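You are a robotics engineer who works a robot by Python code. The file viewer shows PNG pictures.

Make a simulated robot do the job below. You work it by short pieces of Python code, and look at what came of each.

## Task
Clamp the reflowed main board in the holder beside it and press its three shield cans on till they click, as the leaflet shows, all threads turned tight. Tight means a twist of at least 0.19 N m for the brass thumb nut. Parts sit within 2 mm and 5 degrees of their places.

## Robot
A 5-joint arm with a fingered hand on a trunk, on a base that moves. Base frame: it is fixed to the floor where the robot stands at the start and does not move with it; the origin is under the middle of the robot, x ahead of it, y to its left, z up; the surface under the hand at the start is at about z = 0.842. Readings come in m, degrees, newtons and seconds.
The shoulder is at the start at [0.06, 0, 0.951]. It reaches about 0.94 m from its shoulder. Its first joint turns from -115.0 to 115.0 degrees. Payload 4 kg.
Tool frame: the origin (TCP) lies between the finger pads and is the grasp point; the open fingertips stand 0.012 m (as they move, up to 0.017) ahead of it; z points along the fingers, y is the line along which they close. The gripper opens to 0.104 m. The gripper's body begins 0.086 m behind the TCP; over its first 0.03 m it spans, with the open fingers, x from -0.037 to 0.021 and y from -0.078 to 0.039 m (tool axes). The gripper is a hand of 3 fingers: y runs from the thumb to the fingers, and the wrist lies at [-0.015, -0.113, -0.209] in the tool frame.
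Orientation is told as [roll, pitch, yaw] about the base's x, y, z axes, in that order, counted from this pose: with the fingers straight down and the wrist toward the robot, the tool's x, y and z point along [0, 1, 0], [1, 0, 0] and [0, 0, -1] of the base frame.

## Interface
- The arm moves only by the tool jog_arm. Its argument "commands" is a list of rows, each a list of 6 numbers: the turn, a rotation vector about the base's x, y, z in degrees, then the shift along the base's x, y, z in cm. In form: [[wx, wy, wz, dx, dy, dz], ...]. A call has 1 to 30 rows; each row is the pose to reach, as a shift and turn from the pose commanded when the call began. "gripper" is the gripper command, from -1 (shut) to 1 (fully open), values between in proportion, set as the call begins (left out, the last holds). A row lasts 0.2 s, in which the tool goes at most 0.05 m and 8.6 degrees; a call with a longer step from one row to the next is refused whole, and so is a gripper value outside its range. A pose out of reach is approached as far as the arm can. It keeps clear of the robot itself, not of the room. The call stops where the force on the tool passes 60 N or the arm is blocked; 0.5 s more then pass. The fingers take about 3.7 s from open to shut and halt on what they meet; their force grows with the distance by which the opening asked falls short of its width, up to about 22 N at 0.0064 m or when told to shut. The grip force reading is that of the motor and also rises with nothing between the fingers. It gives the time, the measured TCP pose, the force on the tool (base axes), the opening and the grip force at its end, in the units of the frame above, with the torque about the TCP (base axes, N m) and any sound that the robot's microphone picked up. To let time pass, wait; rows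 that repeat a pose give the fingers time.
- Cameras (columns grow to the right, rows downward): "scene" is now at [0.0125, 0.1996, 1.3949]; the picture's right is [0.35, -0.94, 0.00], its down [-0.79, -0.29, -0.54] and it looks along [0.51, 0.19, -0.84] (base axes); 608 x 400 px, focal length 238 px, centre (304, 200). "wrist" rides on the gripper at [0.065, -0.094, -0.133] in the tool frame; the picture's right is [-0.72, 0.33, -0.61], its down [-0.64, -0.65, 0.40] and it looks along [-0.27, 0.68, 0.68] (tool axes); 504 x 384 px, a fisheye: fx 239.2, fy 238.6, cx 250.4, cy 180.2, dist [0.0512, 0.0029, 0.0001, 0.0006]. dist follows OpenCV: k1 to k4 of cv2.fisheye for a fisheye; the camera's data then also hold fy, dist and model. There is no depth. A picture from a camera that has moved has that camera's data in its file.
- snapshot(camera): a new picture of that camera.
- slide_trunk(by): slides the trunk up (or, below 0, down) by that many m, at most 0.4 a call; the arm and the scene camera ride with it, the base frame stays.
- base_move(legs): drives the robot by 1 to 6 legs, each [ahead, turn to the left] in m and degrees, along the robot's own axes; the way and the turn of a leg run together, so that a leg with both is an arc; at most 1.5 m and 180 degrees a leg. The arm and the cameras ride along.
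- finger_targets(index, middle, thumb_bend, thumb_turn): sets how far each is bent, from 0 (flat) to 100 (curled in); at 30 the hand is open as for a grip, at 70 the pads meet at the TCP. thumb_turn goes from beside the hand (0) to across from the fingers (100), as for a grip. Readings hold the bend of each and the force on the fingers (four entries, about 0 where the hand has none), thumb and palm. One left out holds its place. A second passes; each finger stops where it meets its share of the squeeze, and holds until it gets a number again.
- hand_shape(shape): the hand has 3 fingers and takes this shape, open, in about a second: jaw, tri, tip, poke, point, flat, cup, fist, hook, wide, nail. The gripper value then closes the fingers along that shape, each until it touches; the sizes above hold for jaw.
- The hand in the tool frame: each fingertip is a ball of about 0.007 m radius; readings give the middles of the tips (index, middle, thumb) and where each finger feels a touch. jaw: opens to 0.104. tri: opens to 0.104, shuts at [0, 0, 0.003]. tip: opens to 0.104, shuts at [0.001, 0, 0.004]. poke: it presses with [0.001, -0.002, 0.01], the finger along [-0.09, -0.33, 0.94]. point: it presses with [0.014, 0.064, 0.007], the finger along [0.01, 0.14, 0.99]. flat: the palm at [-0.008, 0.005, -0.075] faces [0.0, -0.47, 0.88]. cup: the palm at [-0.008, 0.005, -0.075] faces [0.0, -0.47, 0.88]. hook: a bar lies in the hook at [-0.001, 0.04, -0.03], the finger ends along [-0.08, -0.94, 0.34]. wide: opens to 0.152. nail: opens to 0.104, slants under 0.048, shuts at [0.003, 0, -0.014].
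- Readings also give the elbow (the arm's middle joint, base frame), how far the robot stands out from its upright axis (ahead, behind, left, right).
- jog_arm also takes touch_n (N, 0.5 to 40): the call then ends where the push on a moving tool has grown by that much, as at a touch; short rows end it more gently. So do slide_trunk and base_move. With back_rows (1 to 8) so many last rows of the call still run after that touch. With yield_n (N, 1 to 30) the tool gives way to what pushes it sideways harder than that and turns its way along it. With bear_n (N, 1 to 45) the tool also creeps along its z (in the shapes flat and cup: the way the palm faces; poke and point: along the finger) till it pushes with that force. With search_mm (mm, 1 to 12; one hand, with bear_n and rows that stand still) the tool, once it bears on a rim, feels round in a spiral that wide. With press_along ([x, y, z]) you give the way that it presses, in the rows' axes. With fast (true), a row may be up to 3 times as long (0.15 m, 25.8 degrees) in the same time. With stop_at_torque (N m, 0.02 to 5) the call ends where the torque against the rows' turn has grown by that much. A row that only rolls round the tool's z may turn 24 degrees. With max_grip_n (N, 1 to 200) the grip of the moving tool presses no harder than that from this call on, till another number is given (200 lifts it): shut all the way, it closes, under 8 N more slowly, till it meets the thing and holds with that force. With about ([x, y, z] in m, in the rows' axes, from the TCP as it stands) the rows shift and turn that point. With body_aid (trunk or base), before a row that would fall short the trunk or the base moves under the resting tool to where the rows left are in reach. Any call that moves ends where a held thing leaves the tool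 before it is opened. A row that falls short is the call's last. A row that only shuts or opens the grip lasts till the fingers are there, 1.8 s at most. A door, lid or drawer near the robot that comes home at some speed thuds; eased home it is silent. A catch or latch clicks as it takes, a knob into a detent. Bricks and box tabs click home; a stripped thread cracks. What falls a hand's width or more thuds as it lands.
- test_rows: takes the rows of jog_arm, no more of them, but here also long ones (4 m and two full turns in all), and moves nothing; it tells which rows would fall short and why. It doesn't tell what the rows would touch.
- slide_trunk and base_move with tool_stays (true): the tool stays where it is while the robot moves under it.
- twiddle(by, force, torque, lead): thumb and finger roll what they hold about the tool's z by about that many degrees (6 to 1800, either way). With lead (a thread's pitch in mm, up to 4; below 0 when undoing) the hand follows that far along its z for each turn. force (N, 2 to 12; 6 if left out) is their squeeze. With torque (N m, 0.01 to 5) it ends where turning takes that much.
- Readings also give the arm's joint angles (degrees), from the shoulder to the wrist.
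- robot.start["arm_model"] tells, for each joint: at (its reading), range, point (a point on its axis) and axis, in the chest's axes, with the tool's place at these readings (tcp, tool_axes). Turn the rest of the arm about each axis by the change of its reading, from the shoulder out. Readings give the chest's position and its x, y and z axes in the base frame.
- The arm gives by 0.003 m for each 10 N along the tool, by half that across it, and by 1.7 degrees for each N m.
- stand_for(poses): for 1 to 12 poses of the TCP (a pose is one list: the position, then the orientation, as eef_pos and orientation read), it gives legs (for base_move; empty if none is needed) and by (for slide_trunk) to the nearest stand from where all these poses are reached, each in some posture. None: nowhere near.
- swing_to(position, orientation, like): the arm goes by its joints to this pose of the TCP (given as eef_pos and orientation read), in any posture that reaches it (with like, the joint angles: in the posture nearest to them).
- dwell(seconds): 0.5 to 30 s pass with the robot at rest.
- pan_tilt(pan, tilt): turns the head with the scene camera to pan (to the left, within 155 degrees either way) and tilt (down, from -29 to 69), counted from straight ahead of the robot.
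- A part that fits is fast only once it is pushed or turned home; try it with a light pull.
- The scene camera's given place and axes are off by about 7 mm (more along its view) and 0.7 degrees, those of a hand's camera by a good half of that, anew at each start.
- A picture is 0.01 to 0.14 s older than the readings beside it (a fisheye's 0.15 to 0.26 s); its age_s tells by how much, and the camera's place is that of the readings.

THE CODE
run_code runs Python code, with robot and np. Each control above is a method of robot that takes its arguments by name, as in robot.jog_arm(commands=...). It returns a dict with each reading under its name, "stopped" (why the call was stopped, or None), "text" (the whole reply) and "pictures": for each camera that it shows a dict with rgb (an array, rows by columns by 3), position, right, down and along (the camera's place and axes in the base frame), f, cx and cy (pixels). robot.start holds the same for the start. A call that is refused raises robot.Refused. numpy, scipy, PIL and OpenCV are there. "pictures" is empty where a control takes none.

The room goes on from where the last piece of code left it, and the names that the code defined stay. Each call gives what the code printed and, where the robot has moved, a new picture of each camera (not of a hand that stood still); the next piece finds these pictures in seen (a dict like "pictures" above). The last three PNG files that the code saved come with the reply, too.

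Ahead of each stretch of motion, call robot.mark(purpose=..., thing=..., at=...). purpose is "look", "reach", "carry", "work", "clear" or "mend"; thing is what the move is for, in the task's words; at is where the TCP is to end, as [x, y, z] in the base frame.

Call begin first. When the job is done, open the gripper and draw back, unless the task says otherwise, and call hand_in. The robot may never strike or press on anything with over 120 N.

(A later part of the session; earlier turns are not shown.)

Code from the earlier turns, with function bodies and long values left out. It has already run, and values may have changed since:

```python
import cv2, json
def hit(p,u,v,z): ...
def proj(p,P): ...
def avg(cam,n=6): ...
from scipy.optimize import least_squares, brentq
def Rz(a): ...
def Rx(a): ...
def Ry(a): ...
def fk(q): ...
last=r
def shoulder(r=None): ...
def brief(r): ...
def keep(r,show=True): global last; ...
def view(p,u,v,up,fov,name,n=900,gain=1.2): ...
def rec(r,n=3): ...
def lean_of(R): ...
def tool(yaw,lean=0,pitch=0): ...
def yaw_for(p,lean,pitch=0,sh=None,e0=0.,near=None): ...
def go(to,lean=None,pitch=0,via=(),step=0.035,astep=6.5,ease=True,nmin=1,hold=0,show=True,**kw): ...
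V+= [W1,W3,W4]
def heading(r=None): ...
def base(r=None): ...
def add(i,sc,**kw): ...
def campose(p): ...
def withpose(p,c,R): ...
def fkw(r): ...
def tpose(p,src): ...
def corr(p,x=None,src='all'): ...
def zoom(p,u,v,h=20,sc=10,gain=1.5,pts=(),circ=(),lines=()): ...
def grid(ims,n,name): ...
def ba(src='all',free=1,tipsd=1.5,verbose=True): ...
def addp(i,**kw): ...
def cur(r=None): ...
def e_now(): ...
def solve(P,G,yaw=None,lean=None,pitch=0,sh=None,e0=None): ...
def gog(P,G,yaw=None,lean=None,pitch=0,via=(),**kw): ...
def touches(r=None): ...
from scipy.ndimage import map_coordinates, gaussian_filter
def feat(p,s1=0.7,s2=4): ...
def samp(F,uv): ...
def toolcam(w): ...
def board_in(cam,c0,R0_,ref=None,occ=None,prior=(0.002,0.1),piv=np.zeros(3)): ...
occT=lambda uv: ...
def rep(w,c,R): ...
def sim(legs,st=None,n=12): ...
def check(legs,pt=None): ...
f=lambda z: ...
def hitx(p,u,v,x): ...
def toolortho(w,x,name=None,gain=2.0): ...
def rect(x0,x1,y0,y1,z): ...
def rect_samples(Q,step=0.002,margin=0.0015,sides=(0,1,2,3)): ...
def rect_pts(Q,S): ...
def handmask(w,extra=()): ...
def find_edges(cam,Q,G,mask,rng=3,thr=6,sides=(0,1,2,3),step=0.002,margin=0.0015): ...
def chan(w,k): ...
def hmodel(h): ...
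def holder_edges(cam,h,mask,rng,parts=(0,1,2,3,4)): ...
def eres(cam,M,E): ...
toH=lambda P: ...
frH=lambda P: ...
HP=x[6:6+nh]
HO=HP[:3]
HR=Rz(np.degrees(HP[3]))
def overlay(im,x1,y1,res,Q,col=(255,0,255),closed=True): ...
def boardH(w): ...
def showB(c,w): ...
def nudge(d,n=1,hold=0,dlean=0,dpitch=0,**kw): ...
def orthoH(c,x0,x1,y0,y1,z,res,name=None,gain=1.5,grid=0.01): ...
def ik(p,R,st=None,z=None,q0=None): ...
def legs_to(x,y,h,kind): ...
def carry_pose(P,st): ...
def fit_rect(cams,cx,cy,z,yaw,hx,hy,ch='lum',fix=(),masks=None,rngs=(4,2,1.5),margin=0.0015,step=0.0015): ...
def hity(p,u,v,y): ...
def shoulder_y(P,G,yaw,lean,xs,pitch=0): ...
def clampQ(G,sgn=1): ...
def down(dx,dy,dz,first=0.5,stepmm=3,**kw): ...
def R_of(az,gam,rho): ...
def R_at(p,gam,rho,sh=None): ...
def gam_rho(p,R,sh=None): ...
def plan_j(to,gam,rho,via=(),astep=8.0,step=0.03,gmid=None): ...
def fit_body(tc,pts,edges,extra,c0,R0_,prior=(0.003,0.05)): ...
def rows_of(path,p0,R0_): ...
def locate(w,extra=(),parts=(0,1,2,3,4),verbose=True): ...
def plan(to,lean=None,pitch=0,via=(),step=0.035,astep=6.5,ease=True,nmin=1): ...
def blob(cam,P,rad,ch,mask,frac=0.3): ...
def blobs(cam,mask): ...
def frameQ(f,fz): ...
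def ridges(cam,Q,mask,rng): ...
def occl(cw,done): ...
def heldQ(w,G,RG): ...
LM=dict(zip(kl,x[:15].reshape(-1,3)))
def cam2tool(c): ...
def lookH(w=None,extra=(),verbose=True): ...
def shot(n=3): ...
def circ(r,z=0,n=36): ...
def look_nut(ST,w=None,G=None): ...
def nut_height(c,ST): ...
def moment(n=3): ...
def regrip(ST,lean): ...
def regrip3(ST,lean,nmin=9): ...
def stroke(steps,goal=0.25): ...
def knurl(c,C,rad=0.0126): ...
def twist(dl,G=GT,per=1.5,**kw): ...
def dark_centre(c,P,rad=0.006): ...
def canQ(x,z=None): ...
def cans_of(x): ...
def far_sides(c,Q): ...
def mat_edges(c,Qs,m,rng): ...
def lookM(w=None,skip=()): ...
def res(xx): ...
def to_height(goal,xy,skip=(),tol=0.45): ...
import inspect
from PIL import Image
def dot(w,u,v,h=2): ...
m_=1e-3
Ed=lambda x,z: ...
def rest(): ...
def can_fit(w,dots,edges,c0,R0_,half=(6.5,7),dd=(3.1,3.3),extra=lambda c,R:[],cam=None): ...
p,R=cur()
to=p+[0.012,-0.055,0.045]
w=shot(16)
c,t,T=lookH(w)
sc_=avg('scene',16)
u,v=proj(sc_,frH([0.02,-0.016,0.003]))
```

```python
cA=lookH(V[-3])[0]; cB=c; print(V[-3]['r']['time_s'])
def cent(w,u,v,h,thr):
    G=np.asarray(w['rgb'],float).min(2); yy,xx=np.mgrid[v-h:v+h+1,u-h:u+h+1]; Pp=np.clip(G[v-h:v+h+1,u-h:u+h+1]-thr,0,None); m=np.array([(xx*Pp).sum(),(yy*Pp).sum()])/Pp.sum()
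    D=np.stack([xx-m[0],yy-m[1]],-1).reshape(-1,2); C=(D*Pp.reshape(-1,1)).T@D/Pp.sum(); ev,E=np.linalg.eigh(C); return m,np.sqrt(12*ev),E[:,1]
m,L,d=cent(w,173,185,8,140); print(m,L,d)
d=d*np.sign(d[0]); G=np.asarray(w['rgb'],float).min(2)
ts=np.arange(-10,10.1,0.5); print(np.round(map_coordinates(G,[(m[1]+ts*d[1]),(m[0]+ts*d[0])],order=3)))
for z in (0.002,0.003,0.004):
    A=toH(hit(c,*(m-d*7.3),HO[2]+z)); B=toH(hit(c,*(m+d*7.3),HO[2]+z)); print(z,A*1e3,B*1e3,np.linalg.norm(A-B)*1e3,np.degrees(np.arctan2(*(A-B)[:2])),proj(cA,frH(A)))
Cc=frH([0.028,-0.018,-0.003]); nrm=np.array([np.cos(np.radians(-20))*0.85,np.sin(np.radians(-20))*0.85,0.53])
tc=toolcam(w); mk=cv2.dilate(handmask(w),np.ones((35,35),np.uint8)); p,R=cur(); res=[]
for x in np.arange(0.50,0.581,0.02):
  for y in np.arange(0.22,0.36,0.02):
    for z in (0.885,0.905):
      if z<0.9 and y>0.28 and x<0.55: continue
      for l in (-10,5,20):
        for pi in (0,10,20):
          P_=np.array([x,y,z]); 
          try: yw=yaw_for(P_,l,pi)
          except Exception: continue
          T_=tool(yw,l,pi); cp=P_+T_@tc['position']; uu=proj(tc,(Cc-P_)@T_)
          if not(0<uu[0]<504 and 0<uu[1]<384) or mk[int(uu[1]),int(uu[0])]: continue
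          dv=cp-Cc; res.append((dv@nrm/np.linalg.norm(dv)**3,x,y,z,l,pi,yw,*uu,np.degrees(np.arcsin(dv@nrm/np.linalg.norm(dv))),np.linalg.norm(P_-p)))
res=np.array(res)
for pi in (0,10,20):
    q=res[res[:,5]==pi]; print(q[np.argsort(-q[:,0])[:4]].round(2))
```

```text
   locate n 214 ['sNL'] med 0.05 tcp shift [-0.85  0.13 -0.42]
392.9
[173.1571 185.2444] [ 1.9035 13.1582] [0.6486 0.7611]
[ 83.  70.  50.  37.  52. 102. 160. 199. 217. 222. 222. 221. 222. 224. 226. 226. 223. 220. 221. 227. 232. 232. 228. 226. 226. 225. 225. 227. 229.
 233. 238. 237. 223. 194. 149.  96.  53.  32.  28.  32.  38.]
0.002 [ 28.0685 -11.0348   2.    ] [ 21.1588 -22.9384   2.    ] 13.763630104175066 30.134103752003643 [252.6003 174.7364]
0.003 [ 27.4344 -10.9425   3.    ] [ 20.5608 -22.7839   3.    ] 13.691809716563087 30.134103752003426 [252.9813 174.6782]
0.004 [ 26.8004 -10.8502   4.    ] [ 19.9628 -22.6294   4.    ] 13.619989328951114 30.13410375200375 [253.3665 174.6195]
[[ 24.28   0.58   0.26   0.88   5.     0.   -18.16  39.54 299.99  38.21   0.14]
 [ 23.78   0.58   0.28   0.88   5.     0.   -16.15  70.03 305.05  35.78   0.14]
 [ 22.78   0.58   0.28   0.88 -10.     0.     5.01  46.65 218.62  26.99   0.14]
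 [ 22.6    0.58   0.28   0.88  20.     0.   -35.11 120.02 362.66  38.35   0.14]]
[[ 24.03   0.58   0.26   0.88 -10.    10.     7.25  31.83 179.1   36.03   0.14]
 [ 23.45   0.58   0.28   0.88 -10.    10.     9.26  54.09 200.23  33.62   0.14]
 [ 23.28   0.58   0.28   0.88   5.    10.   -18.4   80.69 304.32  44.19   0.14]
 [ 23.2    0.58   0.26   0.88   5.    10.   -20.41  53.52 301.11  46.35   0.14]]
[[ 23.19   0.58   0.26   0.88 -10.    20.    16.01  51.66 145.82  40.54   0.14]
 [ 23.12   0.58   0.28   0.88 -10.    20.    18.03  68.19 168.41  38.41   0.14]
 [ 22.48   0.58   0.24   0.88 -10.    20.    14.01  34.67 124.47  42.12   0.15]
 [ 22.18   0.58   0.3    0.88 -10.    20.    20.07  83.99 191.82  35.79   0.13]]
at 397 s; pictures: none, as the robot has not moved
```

```python
to=np.array([0.562,0.285,0.887])
robot.mark(purpose='mend',thing='small shield can',at=[float(x) for x in to])
go(to,5,8,via=[[0.545,0.29,0.93]],nmin=8,hold=3,gripper=-0.55,touch_n=None) if False else go(to,5,8,via=[[0.545,0.29,0.93]],nmin=8,hold=3,gripper=-0.55)
c,t,T=lookH(shot(12)); w=V[-1]; print(toH(c['position'])*1e3,np.round(lean_of(T),2))
u,v=proj(c,Cc); Image.fromarray(zoom(w,u,v,25,18,1.6)).save('g.png')
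```

```text
time_s 399.2 | stopped None | eef_pos [0.5614, 0.2861, 0.8868] | orientation [4.8, 7.8, -17.1] | force [-0.5, -0.7, -1.0] | moment [0.0, 0.0, 0.02] | finger_gap 0.0246 | grasp_force 0.1 | bend [71.0, 93.0, 50.0, 100.0] | finger forces [0.0, 0.0, 0.0, 0.1, 0.0, 0.0] | fingertips [[0.0022, 0.0188, -0.0143], [-0.0088, -0.0032, -0.047], [0.0023, -0.0204, -0.015]] | joint angles [-81.4, 16.7, 0.0, 105.4, 0.0, 28.3, 9.7] | robot x, y, heading [0.0265, 0.4155, -90.8] | chest position [0.0254, 0.4131, 0.9507]
   EXTRA {'mean force': [0.21, 0.06, -0.03], "joints allow a turn about the tool's z of": [0.0, 0.0]}
   locate n 225 ['sFR', 'tri'] med 0.052 tcp shift [-0.86 -0.55 -0.12]
[ 33.3749 -31.5874 164.8451] [-17.24   7.61   4.58]
at 399 s; pictures: scene, wrist, g.png
```

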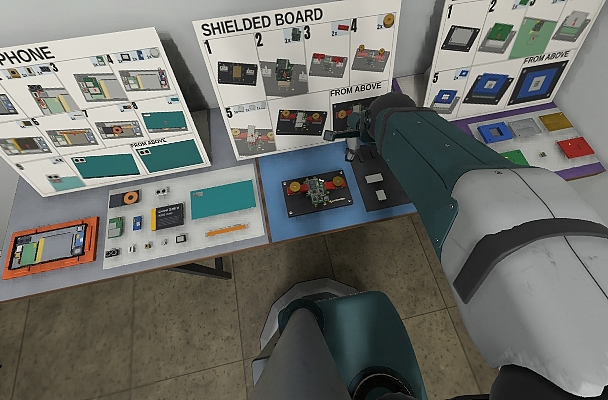

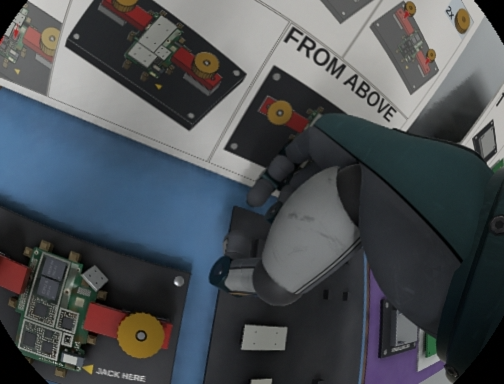

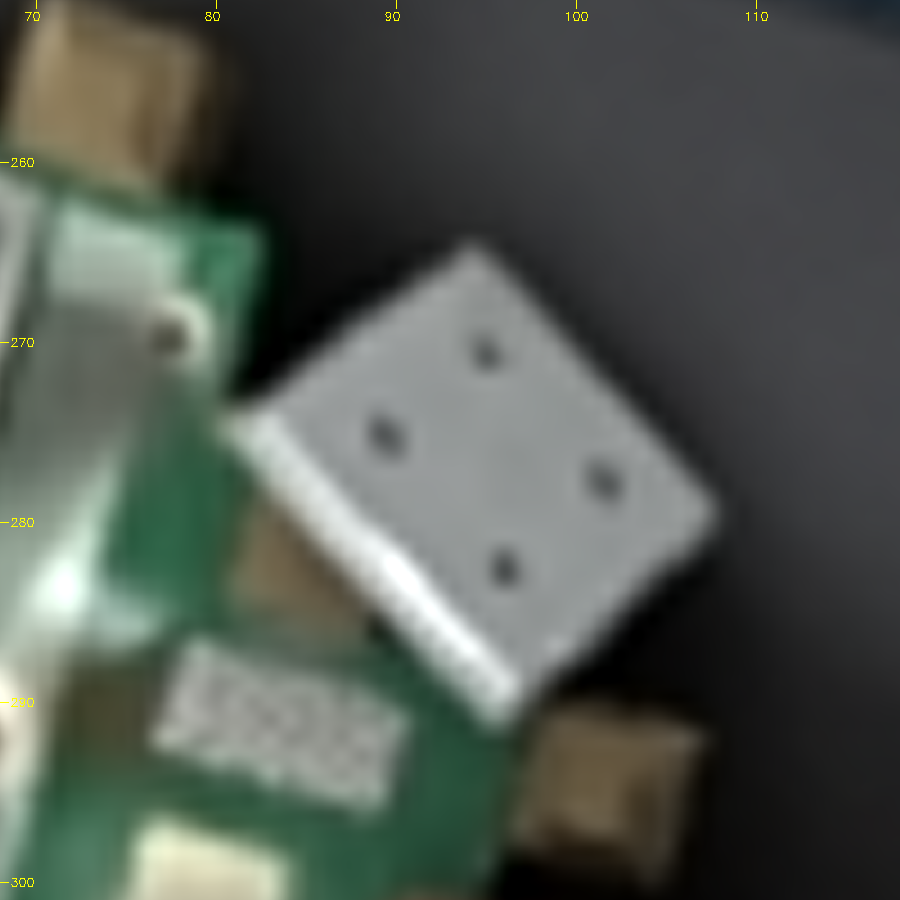

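```python
cC=c
def hcam(c): return withpose(c,toH(c['position']),HR.T@campose(c)[1])
hB,hC=hcam(cB),hcam(cC)
D4=[dot(w,*q) for q in((89.3,275.2),(96,282.7),(95,270.5),(101.5,277.7))]; print(D4)
def pose3(x): return x[:3],Rz(x[3])@Ry(x[4])@Rx(x[5])
def linres(cam,A,B,u):
    L=proj(cam,A+np.linspace(-0.2,1.2,60)[:,None]*(B-A)); k=min(np.linalg.norm(L-u,axis=1).argmin(),58); d=L[k+1]-L[k]; d/=np.linalg.norm(d); return (u-L[k])@[-d[1],d[0]]
Gl=chan(hC,'lum'); mk0=np.zeros((384,504),np.uint8)
for hx,hy,dx,dy in((7,6.5,3.3,3.1),(6.5,7,3.1,3.3)):
    x=np.array([0.029,-0.019,-0.002,-30,45,0]); Ee=None
    Qf=lambda x:pose3(x)[0]+rect(-hx*m_,hx*m_,-hy*m_,hy*m_,0)@pose3(x)[1].T
    for it in range(3):
        def res(x):
            o,R_=pose3(x); W=lambda *q:o+R_@np.array(q)*m_; r=[]
            for (a,b),u in zip(((-1,1),(-1,-1),(1,1),(1,-1)),D4): r+=list(proj(hC,W(a*dx,b*dy,0))-u)
            r+=list((proj(hB,W(-hx,0,-0.9))-m)*3)+[linres(hB,W(-hx,-hy,-.9),W(-hx,hy,-.9),m+d*k)*2 for k in(-6,6)]
            r+=[linres(hC,W(-hx,-hy,-.9),W(-hx,hy,-.9),np.array(k))*2 for k in((83,275.2),(90,283),(95.2,288.8))]
            if Ee: r+=list(eres(hC,[Qf(x)],[(0,)+Ee])*0.7)
            return r
        so=least_squares(res,x,x_scale=[1e-3]*3+[1]*3); x=so.x
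        Q=Qf(x); sd=[j for j in range(4) if (Q[j]+Q[(j+1)%4])[2]/2<x[2]+0.002]
        Ee=find_edges(hC,Q,Gl,mk0,2,sides=sd,step=0.0015)
    print(hx,hy,x[:3]*1e3,x[3:],'cost',so.cost); print(Qf(x)*1e3)
    if hx==7: XL=x.copy(); QL=Qf(x)
    else: XL2=x.copy(); QL2=Qf(x)
Image.fromarray(zoom(w,94,277,20,20,1.6,lines=[proj(hC,QL)])).save('g.png')
orthoH(cC,-0.02,0.055,-0.085,0.025,0.0018,0.0001,'a.png',1.8)
```

```text
[array([ 89.4228, 275.2695]), array([ 96.0632, 282.5909]), array([ 95.0091, 270.6687]), array([101.5778, 277.7556])]
7 6.5 [ 28.3059 -19.5278  -1.7359] [-31.0719  50.8794  -0.3412] cost 0.5821758793206481
[[ 21.194  -22.8311   3.7193]
 [ 28.7599 -27.3901  -7.1422]
 [ 35.4178 -16.2246  -7.1911]
 [ 27.8519 -11.6655   3.6704]]
6.5 7 [ 28.2836 -19.5437  -1.1428] [-32.1302  47.0881  -2.3752] cost 2.0028238625910366
[[ 20.996  -23.2257   3.8154]
 [ 28.4917 -27.9333  -5.7059]
 [ 35.5712 -15.8617  -6.1009]
 [ 28.0755 -11.1541   3.4203]]
at 399 s; pictures: g.png, a.png
```

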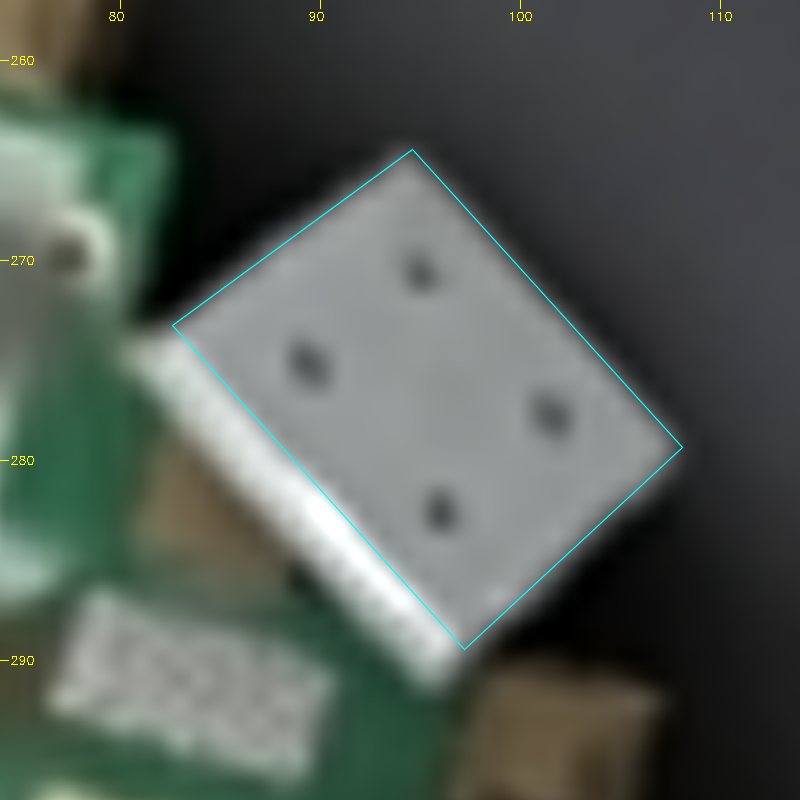

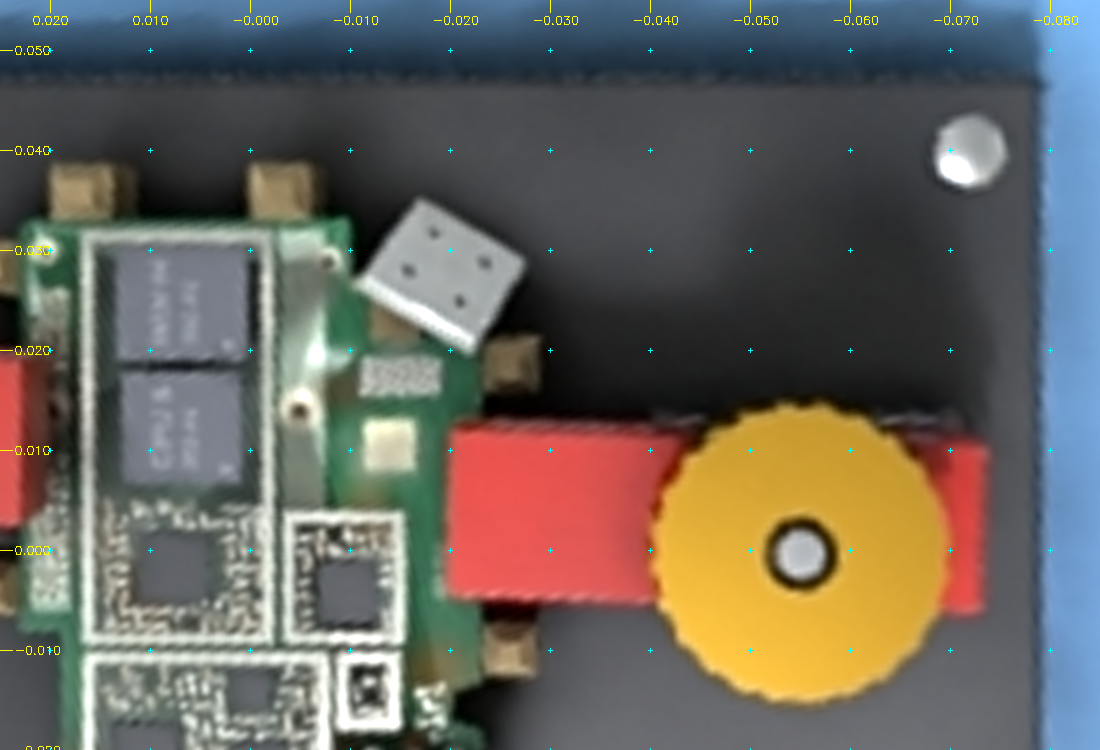

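```python
CP=np.array([0.0265,-0.0174,0.0014]); YS=-31.07+1.1
sdir=np.array([np.cos(np.radians(YS)),np.sin(np.radians(YS)),0]); ldir=np.array([-sdir[1],sdir[0],0]); up=np.array([0,0,1.])
GP=np.array([0.014,0.063,0.0])
sh=shoulder(); ysh=shoulder_y(frH([0.022,-0.015,0.003]),[0.002,0,-0.009],YS,0,sh[0]+0.004,5); print(sh,ysh)
legs=[[float(sh[1]-ysh),0.0]]; st=sim(legs)[-1]; sh2=sh+[0.004,ysh-sh[1],0]
F0=frH(CP)+0.010*sdir+0.045*up
Tt,yw,l_=solve(F0,GP,lean=0,sh=sh2); print(Tt,yw,l_,ik(Tt,tool(yw,l_),st))
Pc=carry_pose(Tt,st); print(Pc); check(legs,Pc)
p,R=cur(); rows=plan(Pc,l_,0,via=[p+[-0.03,-0.03,0.035]],step=0.04); print(len(rows),robot.test_rows(commands=[[float(x) for x in q] for q in rows])['text'][:300])
```

```text
[0.0246 0.3531 0.9507] 0.6175376634401026
[0.4502 0.3799 0.911 ] -31.215262715257552 0 (array([-59.6,   3.1, 120.9,  19. ,   0. ]), np.float64(0.0005))
[0.4469 0.1155 0.911 ]
end [  0.0288   0.6775 -90.7334] hand end [0.4502 0.3799 0.911 ] hand x 0.447 0.45 y 0.138 0.38 chest clear 0.112 leg clear 0.114 wall 0.519
8 every row is in reach
fingertips at the last pose, as now bent (base frame): [[0.464, 0.106, 0.925], [0.439, 0.109, 0.958], [0.431, 0.127, 0.926]]
at 399 s; pictures: scene, wrist
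```

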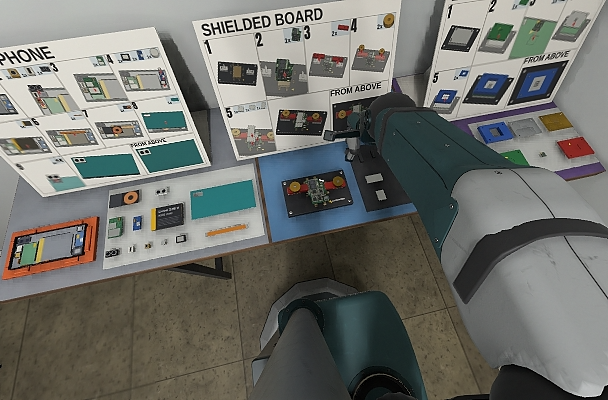

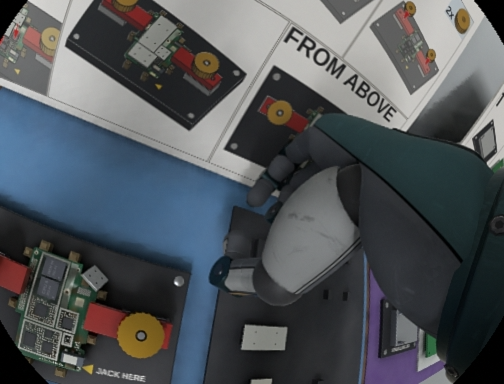

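```python
robot.mark(purpose='mend',thing='small shield can',at=[float(x) for x in Tt-[0.004,-0.002,0.04]])
keep(robot.jog_arm(commands=[[float(x) for x in q] for q in rows]),False)
keep(robot.hand_shape(shape='point'),False)
keep(robot.base_move(legs=legs)); rest()
c,t,T=lookH(shot(8)); w=V[-1]; print(toH(t+T@GP)*1e3,np.round(lean_of(T),2))
u,v=proj(c,frH(CP)); Image.fromarray(zoom(w,240,180,45,10,1.6,lines=[proj(c,frH(QL))],pts=[proj(toolcam(w),np.array(last['fingertips'][0]))])).save('g.png')
```

```text
time_s 405.1 | stopped None | eef_pos [0.4499, 0.3786, 0.9115] | orientation [-0.1, 0.3, -31.1] | force [1.2, -0.2, -0.2] | moment [-0.01, -0.01, 0.0] | finger_gap 0.0001 | grasp_force 0.0 | bend [29.0, 100.0, 98.0, 87.0] | finger forces [0.0, 0.0, 0.1, 0.0, 0.0, 0.1] | fingertips [[0.014, 0.0627, -0.0005], [-0.0099, -0.0065, -0.0575], [0.0183, 0.0304, -0.0279]] | joint angles [-59.5, 3.4, 0.0, 120.4, 0.0, 19.4, 0.0] | robot x, y, heading [0.0245, 0.6755, -90.8] | chest position [0.0278, 0.6777, 0.952]
   locate n 236 ['sFL', 'sNL'] med 0.098 tcp shift [-0.54  0.97 -0.68]
[ 34.3495 -22.5833  46.324 ] [-31.22   0.23   0.04]
at 406 s; pictures: scene, wrist, g.png
```

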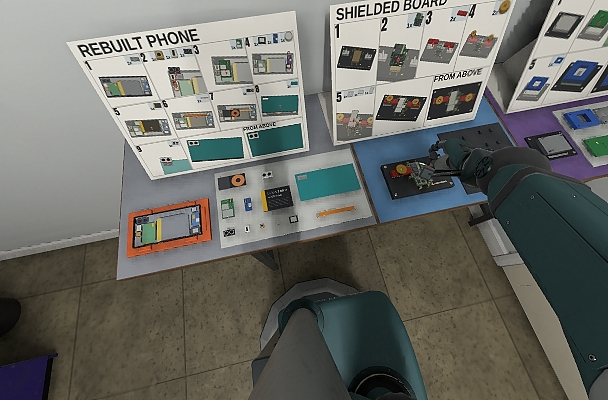

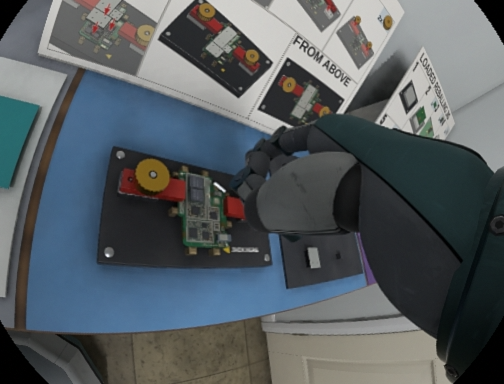

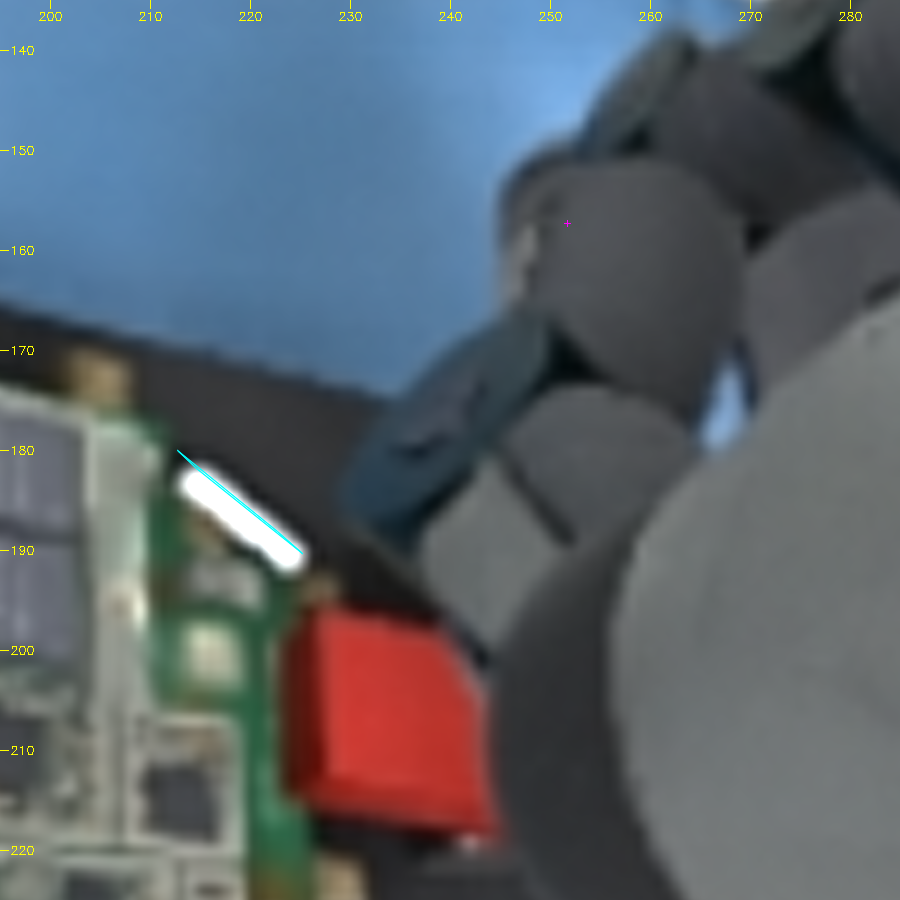

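```python
keep(robot.finger_targets(thumb_bend=32,thumb_turn=100))
GP=np.array([0.014,0.063,-0.0003])
def supp(th,a=4.9,cz=7.0,sl=8):
    "contact point from tip centre, (outward, up) in mm, for a face tilted by th"
    f=np.radians(th+sl); h=np.hypot(a*np.sin(f),cz*np.cos(f)); q=np.array([a*a*np.sin(f),cz*cz*np.cos(f)])/h
    s_=np.radians(sl); return np.array([-q[0]*np.cos(s_)+q[1]*np.sin(s_),-q[0]*np.sin(s_)-q[1]*np.cos(s_)])
for th in(51,40,30,20,10,0): print(th,-supp(th))
def slz(P): d=(np.array(P)-frH(CP))*1e3; return np.array([d@sdir,d@ldir,d[2]])
def W(s_,l_,z_): return frH(CP)+(s_*sdir+l_*ldir+z_*up)*1e-3
n51=np.array([np.sin(np.radians(51)),np.cos(np.radians(51))]); dn=np.array([n51[1],-n51[0]])
Fc=-supp(51)+1.0*dn; Fs=Fc+4.5*n51; print(Fc,Fs)
gog(W(Fs[0],-0.4,Fs[1]),GP,lean=0,nmin=5,hold=3)
c,t,T=lookH(shot(8)); w=V[-1]; print(slz(t+T@GP),np.round(lean_of(T),2))
tc=toolcam(w); uu=proj(tc,GP); rad=0.007/np.linalg.norm(GP-tc['position'])*239
Image.fromarray(zoom(w,248,163,25,18,1.8,lines=[proj(c,frH(QL))],pts=[uu,proj(c,frH(CP))],circ=[(uu,rad)])).save('g.png')
```

```text
time_s 406.9 | stopped None | eef_pos [0.4499, 0.3781, 0.9114] | orientation [-0.1, 0.3, -31.1] | force [-0.2, 0.4, 0.2] | moment [0.01, -0.05, -0.03] | finger_gap 0.0321 | grasp_force 0.1 | bend [29.0, 100.0, 87.0, 89.0] | finger forces [0.1, 0.0, 0.0, 0.0, 0.1, 0.0] | fingertips [[0.014, 0.0627, -0.0005], [-0.0099, -0.0065, -0.0575], [0.0162, 0.0171, -0.0135]] | joint angles [-59.5, 3.4, 0.0, 120.4, 0.0, 19.4, 0.0] | robot x, y, heading [0.0245, 0.6753, -90.8] | chest position [0.0278, 0.6772, 0.952]
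   EXTRA {'mean force': [-0.09, 0.14, 0.04]}
51 [3.0474 5.0324]
40 [2.2091 5.8912]
30 [1.4735 6.409 ]
20 [0.7796 6.7344]
10 [0.1262 6.9105]
0 [-0.4945  6.9653]
[3.6767 4.2552] [7.1739 7.0872]
time_s 409.0 | stopped None | eef_pos [0.4487, 0.3797, 0.8749] | orientation [0.1, -0.2, -31.3] | force [1.4, -1.4, 3.9] | moment [0.04, -0.01, -0.02] | finger_gap 0.052 | grasp_force 2.4 | bend [29.0, 100.0, 78.0, 91.0] | finger forces [0.0, 0.1, 0.1, 0.0, 4.9, 0.0] | fingertips [[0.014, 0.0627, -0.0005], [-0.0099, -0.0065, -0.0575], [0.0114, -0.0037, 0.0002]] | joint angles [-59.6, 6.4, 0.0, 123.8, 0.0, 12.7, 0.3] | robot x, y, heading [0.0245, 0.6753, -90.8] | chest position [0.0276, 0.6772, 0.952]
   EXTRA {'mean force': [1.0, -1.53, 5.14], 'touch': [None, None, [0.0125, -0.0024, 0.0085]], "joints allow a turn about the tool's z of": [0.0, 0.0]}
   G at [0.5101 0.3599 0.8758] yaw,pitch,lean [-31.29  -0.12   0.16]
   locate n 151 ['sFL', 'sNL'] med 0.095 tcp shift [-0.36  0.78 -1.05]
[7.8469 0.3492 8.8152] [-31.31  -0.15   0.2 ]
at 409 s; pictures: scene, wrist, g.png
```

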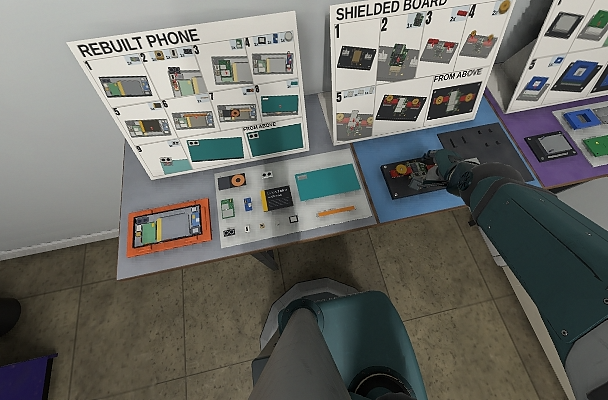

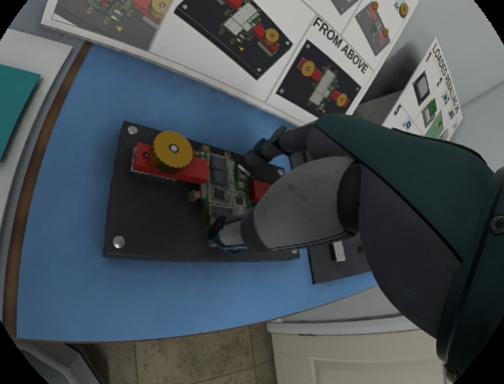

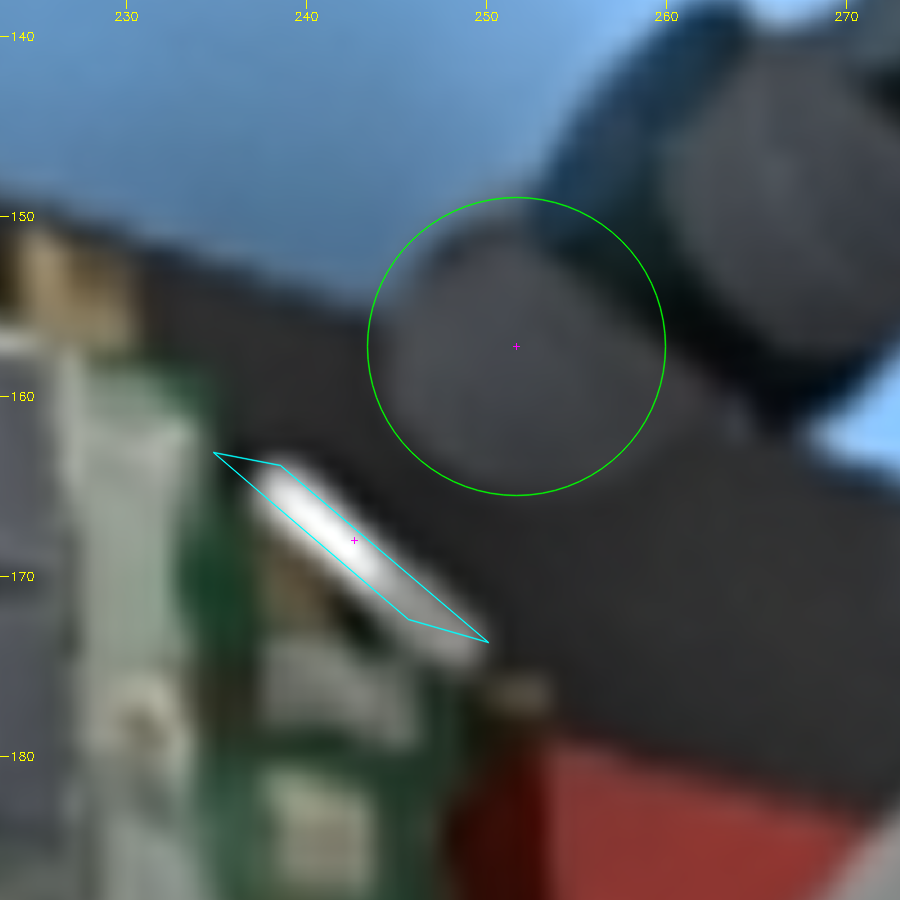

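```python
nudge([0,0,8],n=2,show=False)
keep(robot.finger_targets(thumb_bend=40,thumb_turn=100))
keep(robot.dwell(seconds=2))
```

```text
time_s 411.2 | stopped None | eef_pos [0.449, 0.3808, 0.879] | orientation [0.1, 0.2, -31.1] | force [0.1, -0.1, 0.3] | moment [-0.01, 0.0, -0.02] | finger_gap 0.0829 | grasp_force 0.1 | bend [29.0, 100.0, 39.0, 99.0] | finger forces [0.0, 0.1, 0.1, 0.0, 0.0, 0.0] | fingertips [[0.014, 0.0627, -0.0005], [-0.0099, -0.0065, -0.0575], [0.0012, -0.0339, 0.0047]] | joint angles [-59.5, 5.7, 0.0, 123.5, 0.0, 13.9, 0.1] | robot x, y, heading [0.0245, 0.6753, -90.8] | chest position [0.0278, 0.6772, 0.952]
   EXTRA {'mean force': [-0.07, -0.02, -0.15]}
time_s 413.2 | stopped None | eef_pos [0.449, 0.3808, 0.879] | orientation [0.1, 0.2, -31.1] | force [0.5, 0.3, 0.4] | moment [0.0, 0.01, 0.03] | finger_gap 0.0936 | grasp_force 0.1 | bend [29.0, 100.0, 46.0, 98.0] | finger forces [0.0, 0.0, 0.1, 0.1, 0.0, 0.1] | fingertips [[0.014, 0.0627, -0.0005], [-0.0099, -0.0065, -0.0575], [0.0004, -0.0447, 0.0032]] | joint angles [-59.5, 5.7, 0.0, 123.5, 0.0, 13.9, 0.1] | robot x, y, heading [0.0245, 0.6753, -90.8] | chest position [0.0278, 0.6772, 0.952]
   EXTRA {'mean force': [-0.06, -0.08, -0.07]}
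at 413 s; pictures: scene, wrist
```

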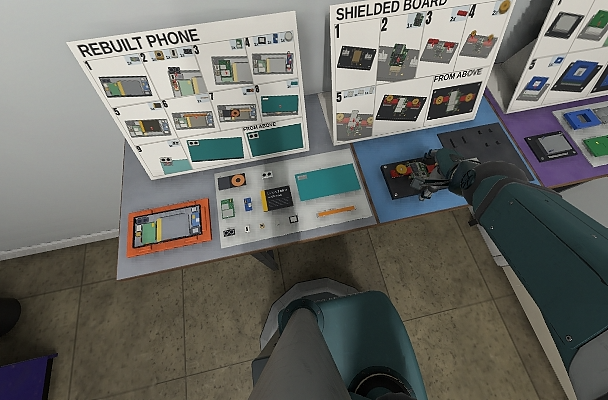

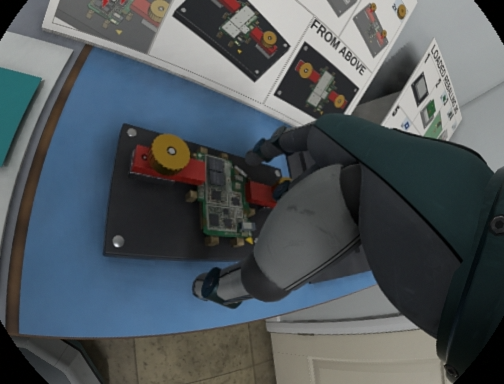

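```python
def lookF(name='g.png',n=6,lines=()):
    global c,t,T,w
    c,t,T=lookH(shot(n)); w=V[-1]; tip=np.array(last['fingertips'][0]); print('F',slz(t+T@GP),'tip read',slz(t+T@tip),np.round(lean_of(T),2))
    if last.get('touch') and last['touch'][0]: print('touch',slz(t+T@np.array(last['touch'][0])))
    tc=toolcam(w); uu=proj(tc,GP); rad=0.0062/np.linalg.norm(GP-tc['position'])*239
    Image.fromarray(zoom(w,248,163,22,20,2.0,lines=[proj(c,Q) for Q in lines],pts=[uu,proj(c,frH(CP))],circ=[(uu,rad)])).save(name); return slz(t+T@GP)
def srows(pts): return [[0.,0.,0.]+[float(x) for x in (a*sdir+b*ldir+z*up)/10] for a,b,z in pts]
f=lookF()
pts=[np.array([q[0],0,q[1]])-f for q in (Fc+3.5*n51,Fc+2.2*n51,Fc+1.2*n51,Fc+0.5*n51,Fc-0.1*n51,Fc-0.7*n51,Fc-1.3*n51)]
keep(robot.jog_arm(commands=srows(pts),touch_n=1.2)); rest(); brief(last)
f=lookF(lines=[frH(QL)])
```

```text
locate n 224 ['sFL', 'sNL'] med 0.096 tcp shift [-0.83  0.72 -0.79]
F [ 6.4899  0.0759 13.7248] tip read [ 6.1903  0.0819 13.9253] [-31.22   0.1    0.16]
time_s 414.9 | stopped None | eef_pos [0.4449, 0.3835, 0.8705] | orientation [0.1, 0.2, -31.1] | force [-0.2, 0.3, -0.1] | moment [-0.01, -0.06, -0.01] | finger_gap 0.0908 | grasp_force 0.3 | bend [28.0, 100.0, 49.0, 98.0] | finger forces [0.7, 0.1, 0.1, 0.1, 0.0, 0.0] | fingertips [[0.014, 0.0627, -0.0005], [-0.0099, -0.0065, -0.0575], [0.0013, -0.0427, 0.003]] | joint angles [-59.5, 6.2, 0.0, 124.9, 0.0, 12.0, 0.1] | robot x, y, heading [0.0245, 0.6753, -90.8] | chest position [0.0278, 0.6772, 0.952]
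   EXTRA {'touch': [[0.0131, 0.0597, 0.0059], None, None], "joints allow a turn about the tool's z of": [0.0, 0.0]}
time_s 415.4 | stopped None | eef_pos [0.4438, 0.3836, 0.8702] | orientation [0.1, 0.2, -31.1] | force [0.9, 0.5, 0.2] | moment [0.01, -0.05, -0.01] | finger_gap 0.0914 | grasp_force 0.8 | bend [28.0, 100.0, 50.0, 98.0] | finger forces [0.9, 0.1, 0.0, 0.0, 0.0, 0.0] | fingertips [[0.0143, 0.0638, -0.0003], [-0.0099, -0.0065, -0.0575], [0.0013, -0.0427, 0.003]] | joint angles [-59.5, 6.1, 0.0, 125.0, 0.0, 12.0, 0.1] | robot x, y, heading [0.0245, 0.6753, -90.8] | chest position [0.0278, 0.6772, 0.952]
   EXTRA {'mean force': [0.65, -0.37, 0.5], 'touch': [[0.0128, 0.0599, 0.0049], None, None]}
   locate n 220 ['sFL', 'sNL'] med 0.099 tcp shift [ 0.02  0.13 -0.86]
F [ 2.7935 -0.104   3.9435] tip read [3.6001 0.1777 3.9431] [-31.27   0.08   0.15]
touch [-0.3404 -1.2195 -1.255 ]
at 415 s; pictures: scene, wrist, g.png
```

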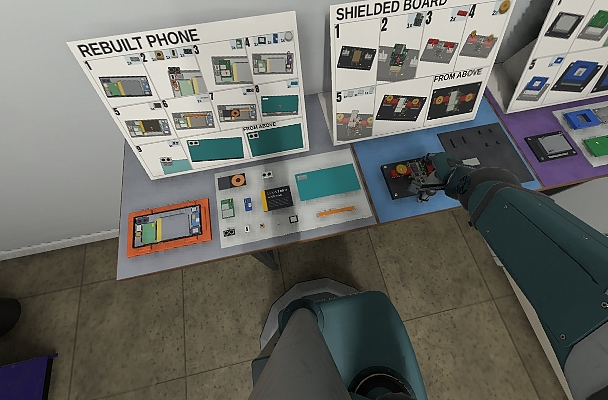

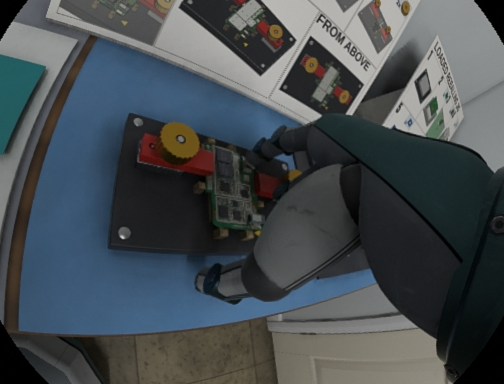

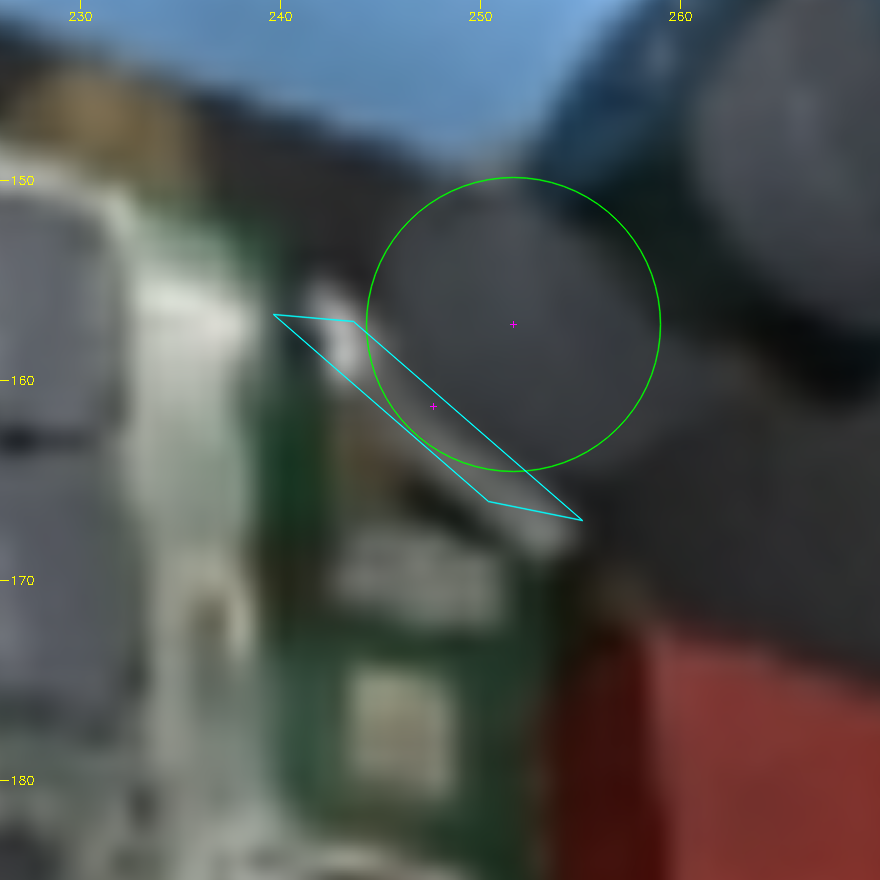

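```python
pts=[np.array(q)-f for q in ((2.0,0.15,4.15),(1.4,0.3,4.5),(1.05,0.4,4.9),(0.7,0.4,5.25),(0.2,0.4,5.6),(-0.4,0.4,5.85),(-1.2,0.4,6.05))]
keep(robot.jog_arm(commands=srows(pts+[pts[-1]]*3)))
f=lookF(lines=[frH(QL)])
```

```text
time_s 417.5 | stopped None | eef_pos [0.4399, 0.3851, 0.8721] | orientation [0.1, 0.1, -31.1] | force [0.1, -0.4, 0.5] | moment [-0.03, -0.06, -0.01] | finger_gap 0.0908 | grasp_force 0.6 | bend [28.0, 100.0, 51.0, 98.0] | finger forces [0.8, 0.1, 0.0, 0.0, 0.0, 0.0] | fingertips [[0.0143, 0.0638, -0.0003], [-0.0099, -0.0065, -0.0575], [0.0009, -0.0409, 0.0027]] | joint angles [-59.6, 5.3, 0.0, 125.6, 0.0, 12.1, 0.2] | robot x, y, heading [0.0245, 0.6753, -90.8] | chest position [0.0278, 0.6772, 0.952]
   EXTRA {'mean force': [0.96, -0.11, 0.4], 'touch': [[0.0128, 0.0626, 0.0054], None, None], "joints allow a turn about the tool's z of": [0.0, 0.0]}
   locate n 212 ['sFL', 'sNL'] med 0.1 tcp shift [-0.43  0.35 -1.04]
F [-1.0676  0.3947  5.7492] tip read [-0.2613  0.6773  5.75  ] [-31.21   0.03   0.25]
touch [-1.4962 -0.7718  0.0443]
at 418 s; pictures: scene, wrist, g.png
```

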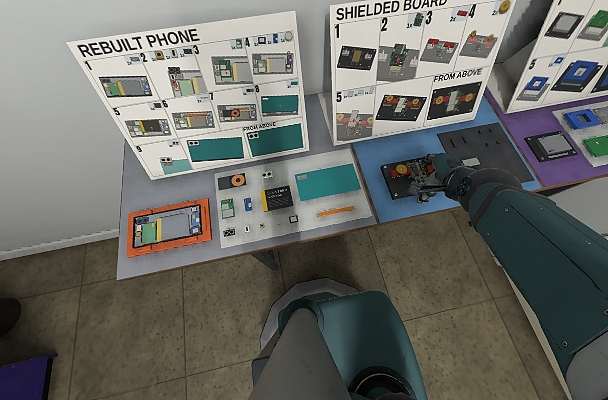

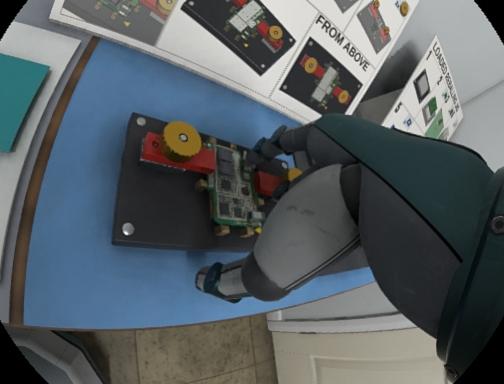

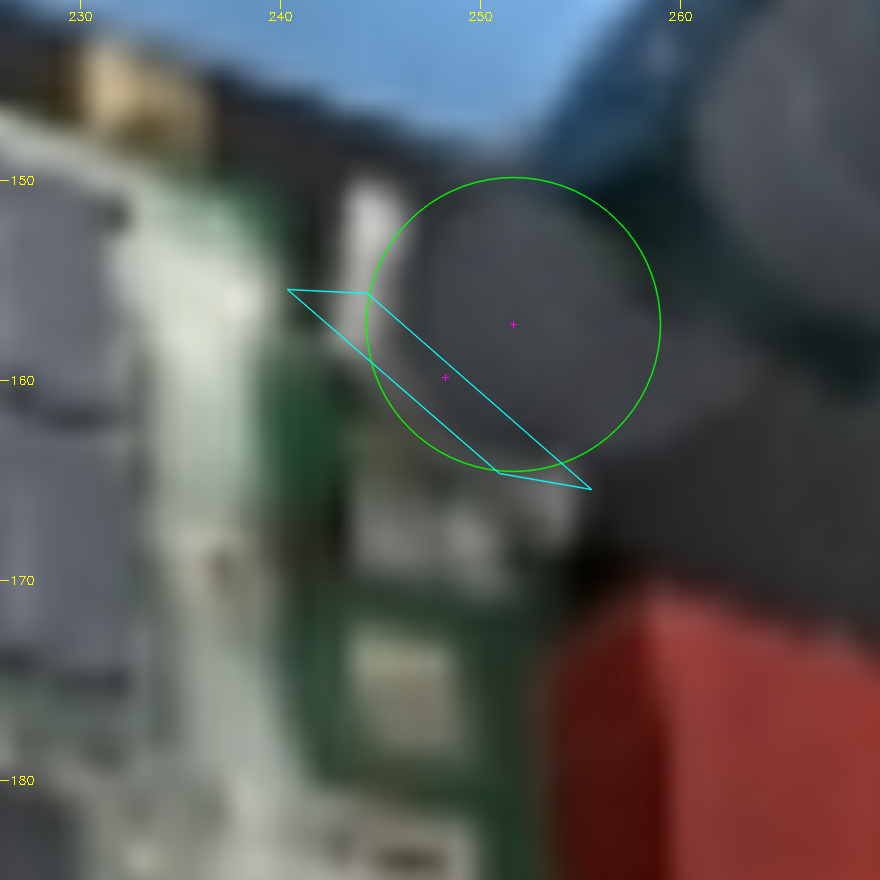

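```python
w=shot(24); c,t,T=lookH(w); hc=hcam(c)
def fitcan(obs,x0,extra,hx=7,hy=6.5):
    def res(x):
        o,R_=pose3(x); r=[]
        for cam,X,u in obs: r+=list((proj(cam,o+R_@(np.array(X)*[hx,hy,1])*m_)-u)/0.5)
        return np.r_[r,extra(o,R_)]
    so=least_squares(res,x0,x_scale=[1e-3]*3+[1]*3); x=so.x; print(so.fun.round(1),x[:3]*1e3,x[3:]); return x
def canlines(x,hx=7,hy=6.5,h=2):
    o,R_=pose3(x); return [o+rect(-hx*m_,hx*m_,-hy*m_,hy*m_,z*m_)@R_.T for z in(0,-h)]
X1=fitcan([(hc,(-1,1,-1),(243.2,158.3)),(hc,(1,1,-1),(244.8,150.0)),(hc,(-1,-1,-1),(254,167.7))],XL,lambda o,R_:[(R_.T@(CP-o))[2]*1e3/0.5+0.5])
o,R_=pose3(X1); print('corner in can',R_.T@(CP-o)*1e3); print(canlines(X1)[1]*1e3)
sc_=avg('scene',24); u,v=proj(sc_,frH(CP))
grid([zoom(w,249,160,15,24,2.4),zoom(w,249,160,15,24,2.4,lines=[proj(hc,Q) for Q in canlines(X1)])],2,'g.png')
Image.fromarray(zoom(sc_,u,v,15,24,1.6)).save('a.png')
```

```text
locate n 211 ['sFL', 'sNL'] med 0.099 tcp shift [-0.43  0.35 -1.05]
[ 0.  0.  0.  0. -0. -0. -0.] [ 29.8108 -20.6831   0.4182] [-25.3744  14.3973   4.0075]
corner in can [-4.5043  1.5338 -0.2505]
[[ 20.4157 -23.2489  -0.2138]
 [ 32.6679 -29.0599  -3.6948]
 [ 38.4293 -17.4396  -2.8148]
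 [ 26.1771 -11.6286   0.6662]]
at 418 s; pictures: g.png, a.png
```

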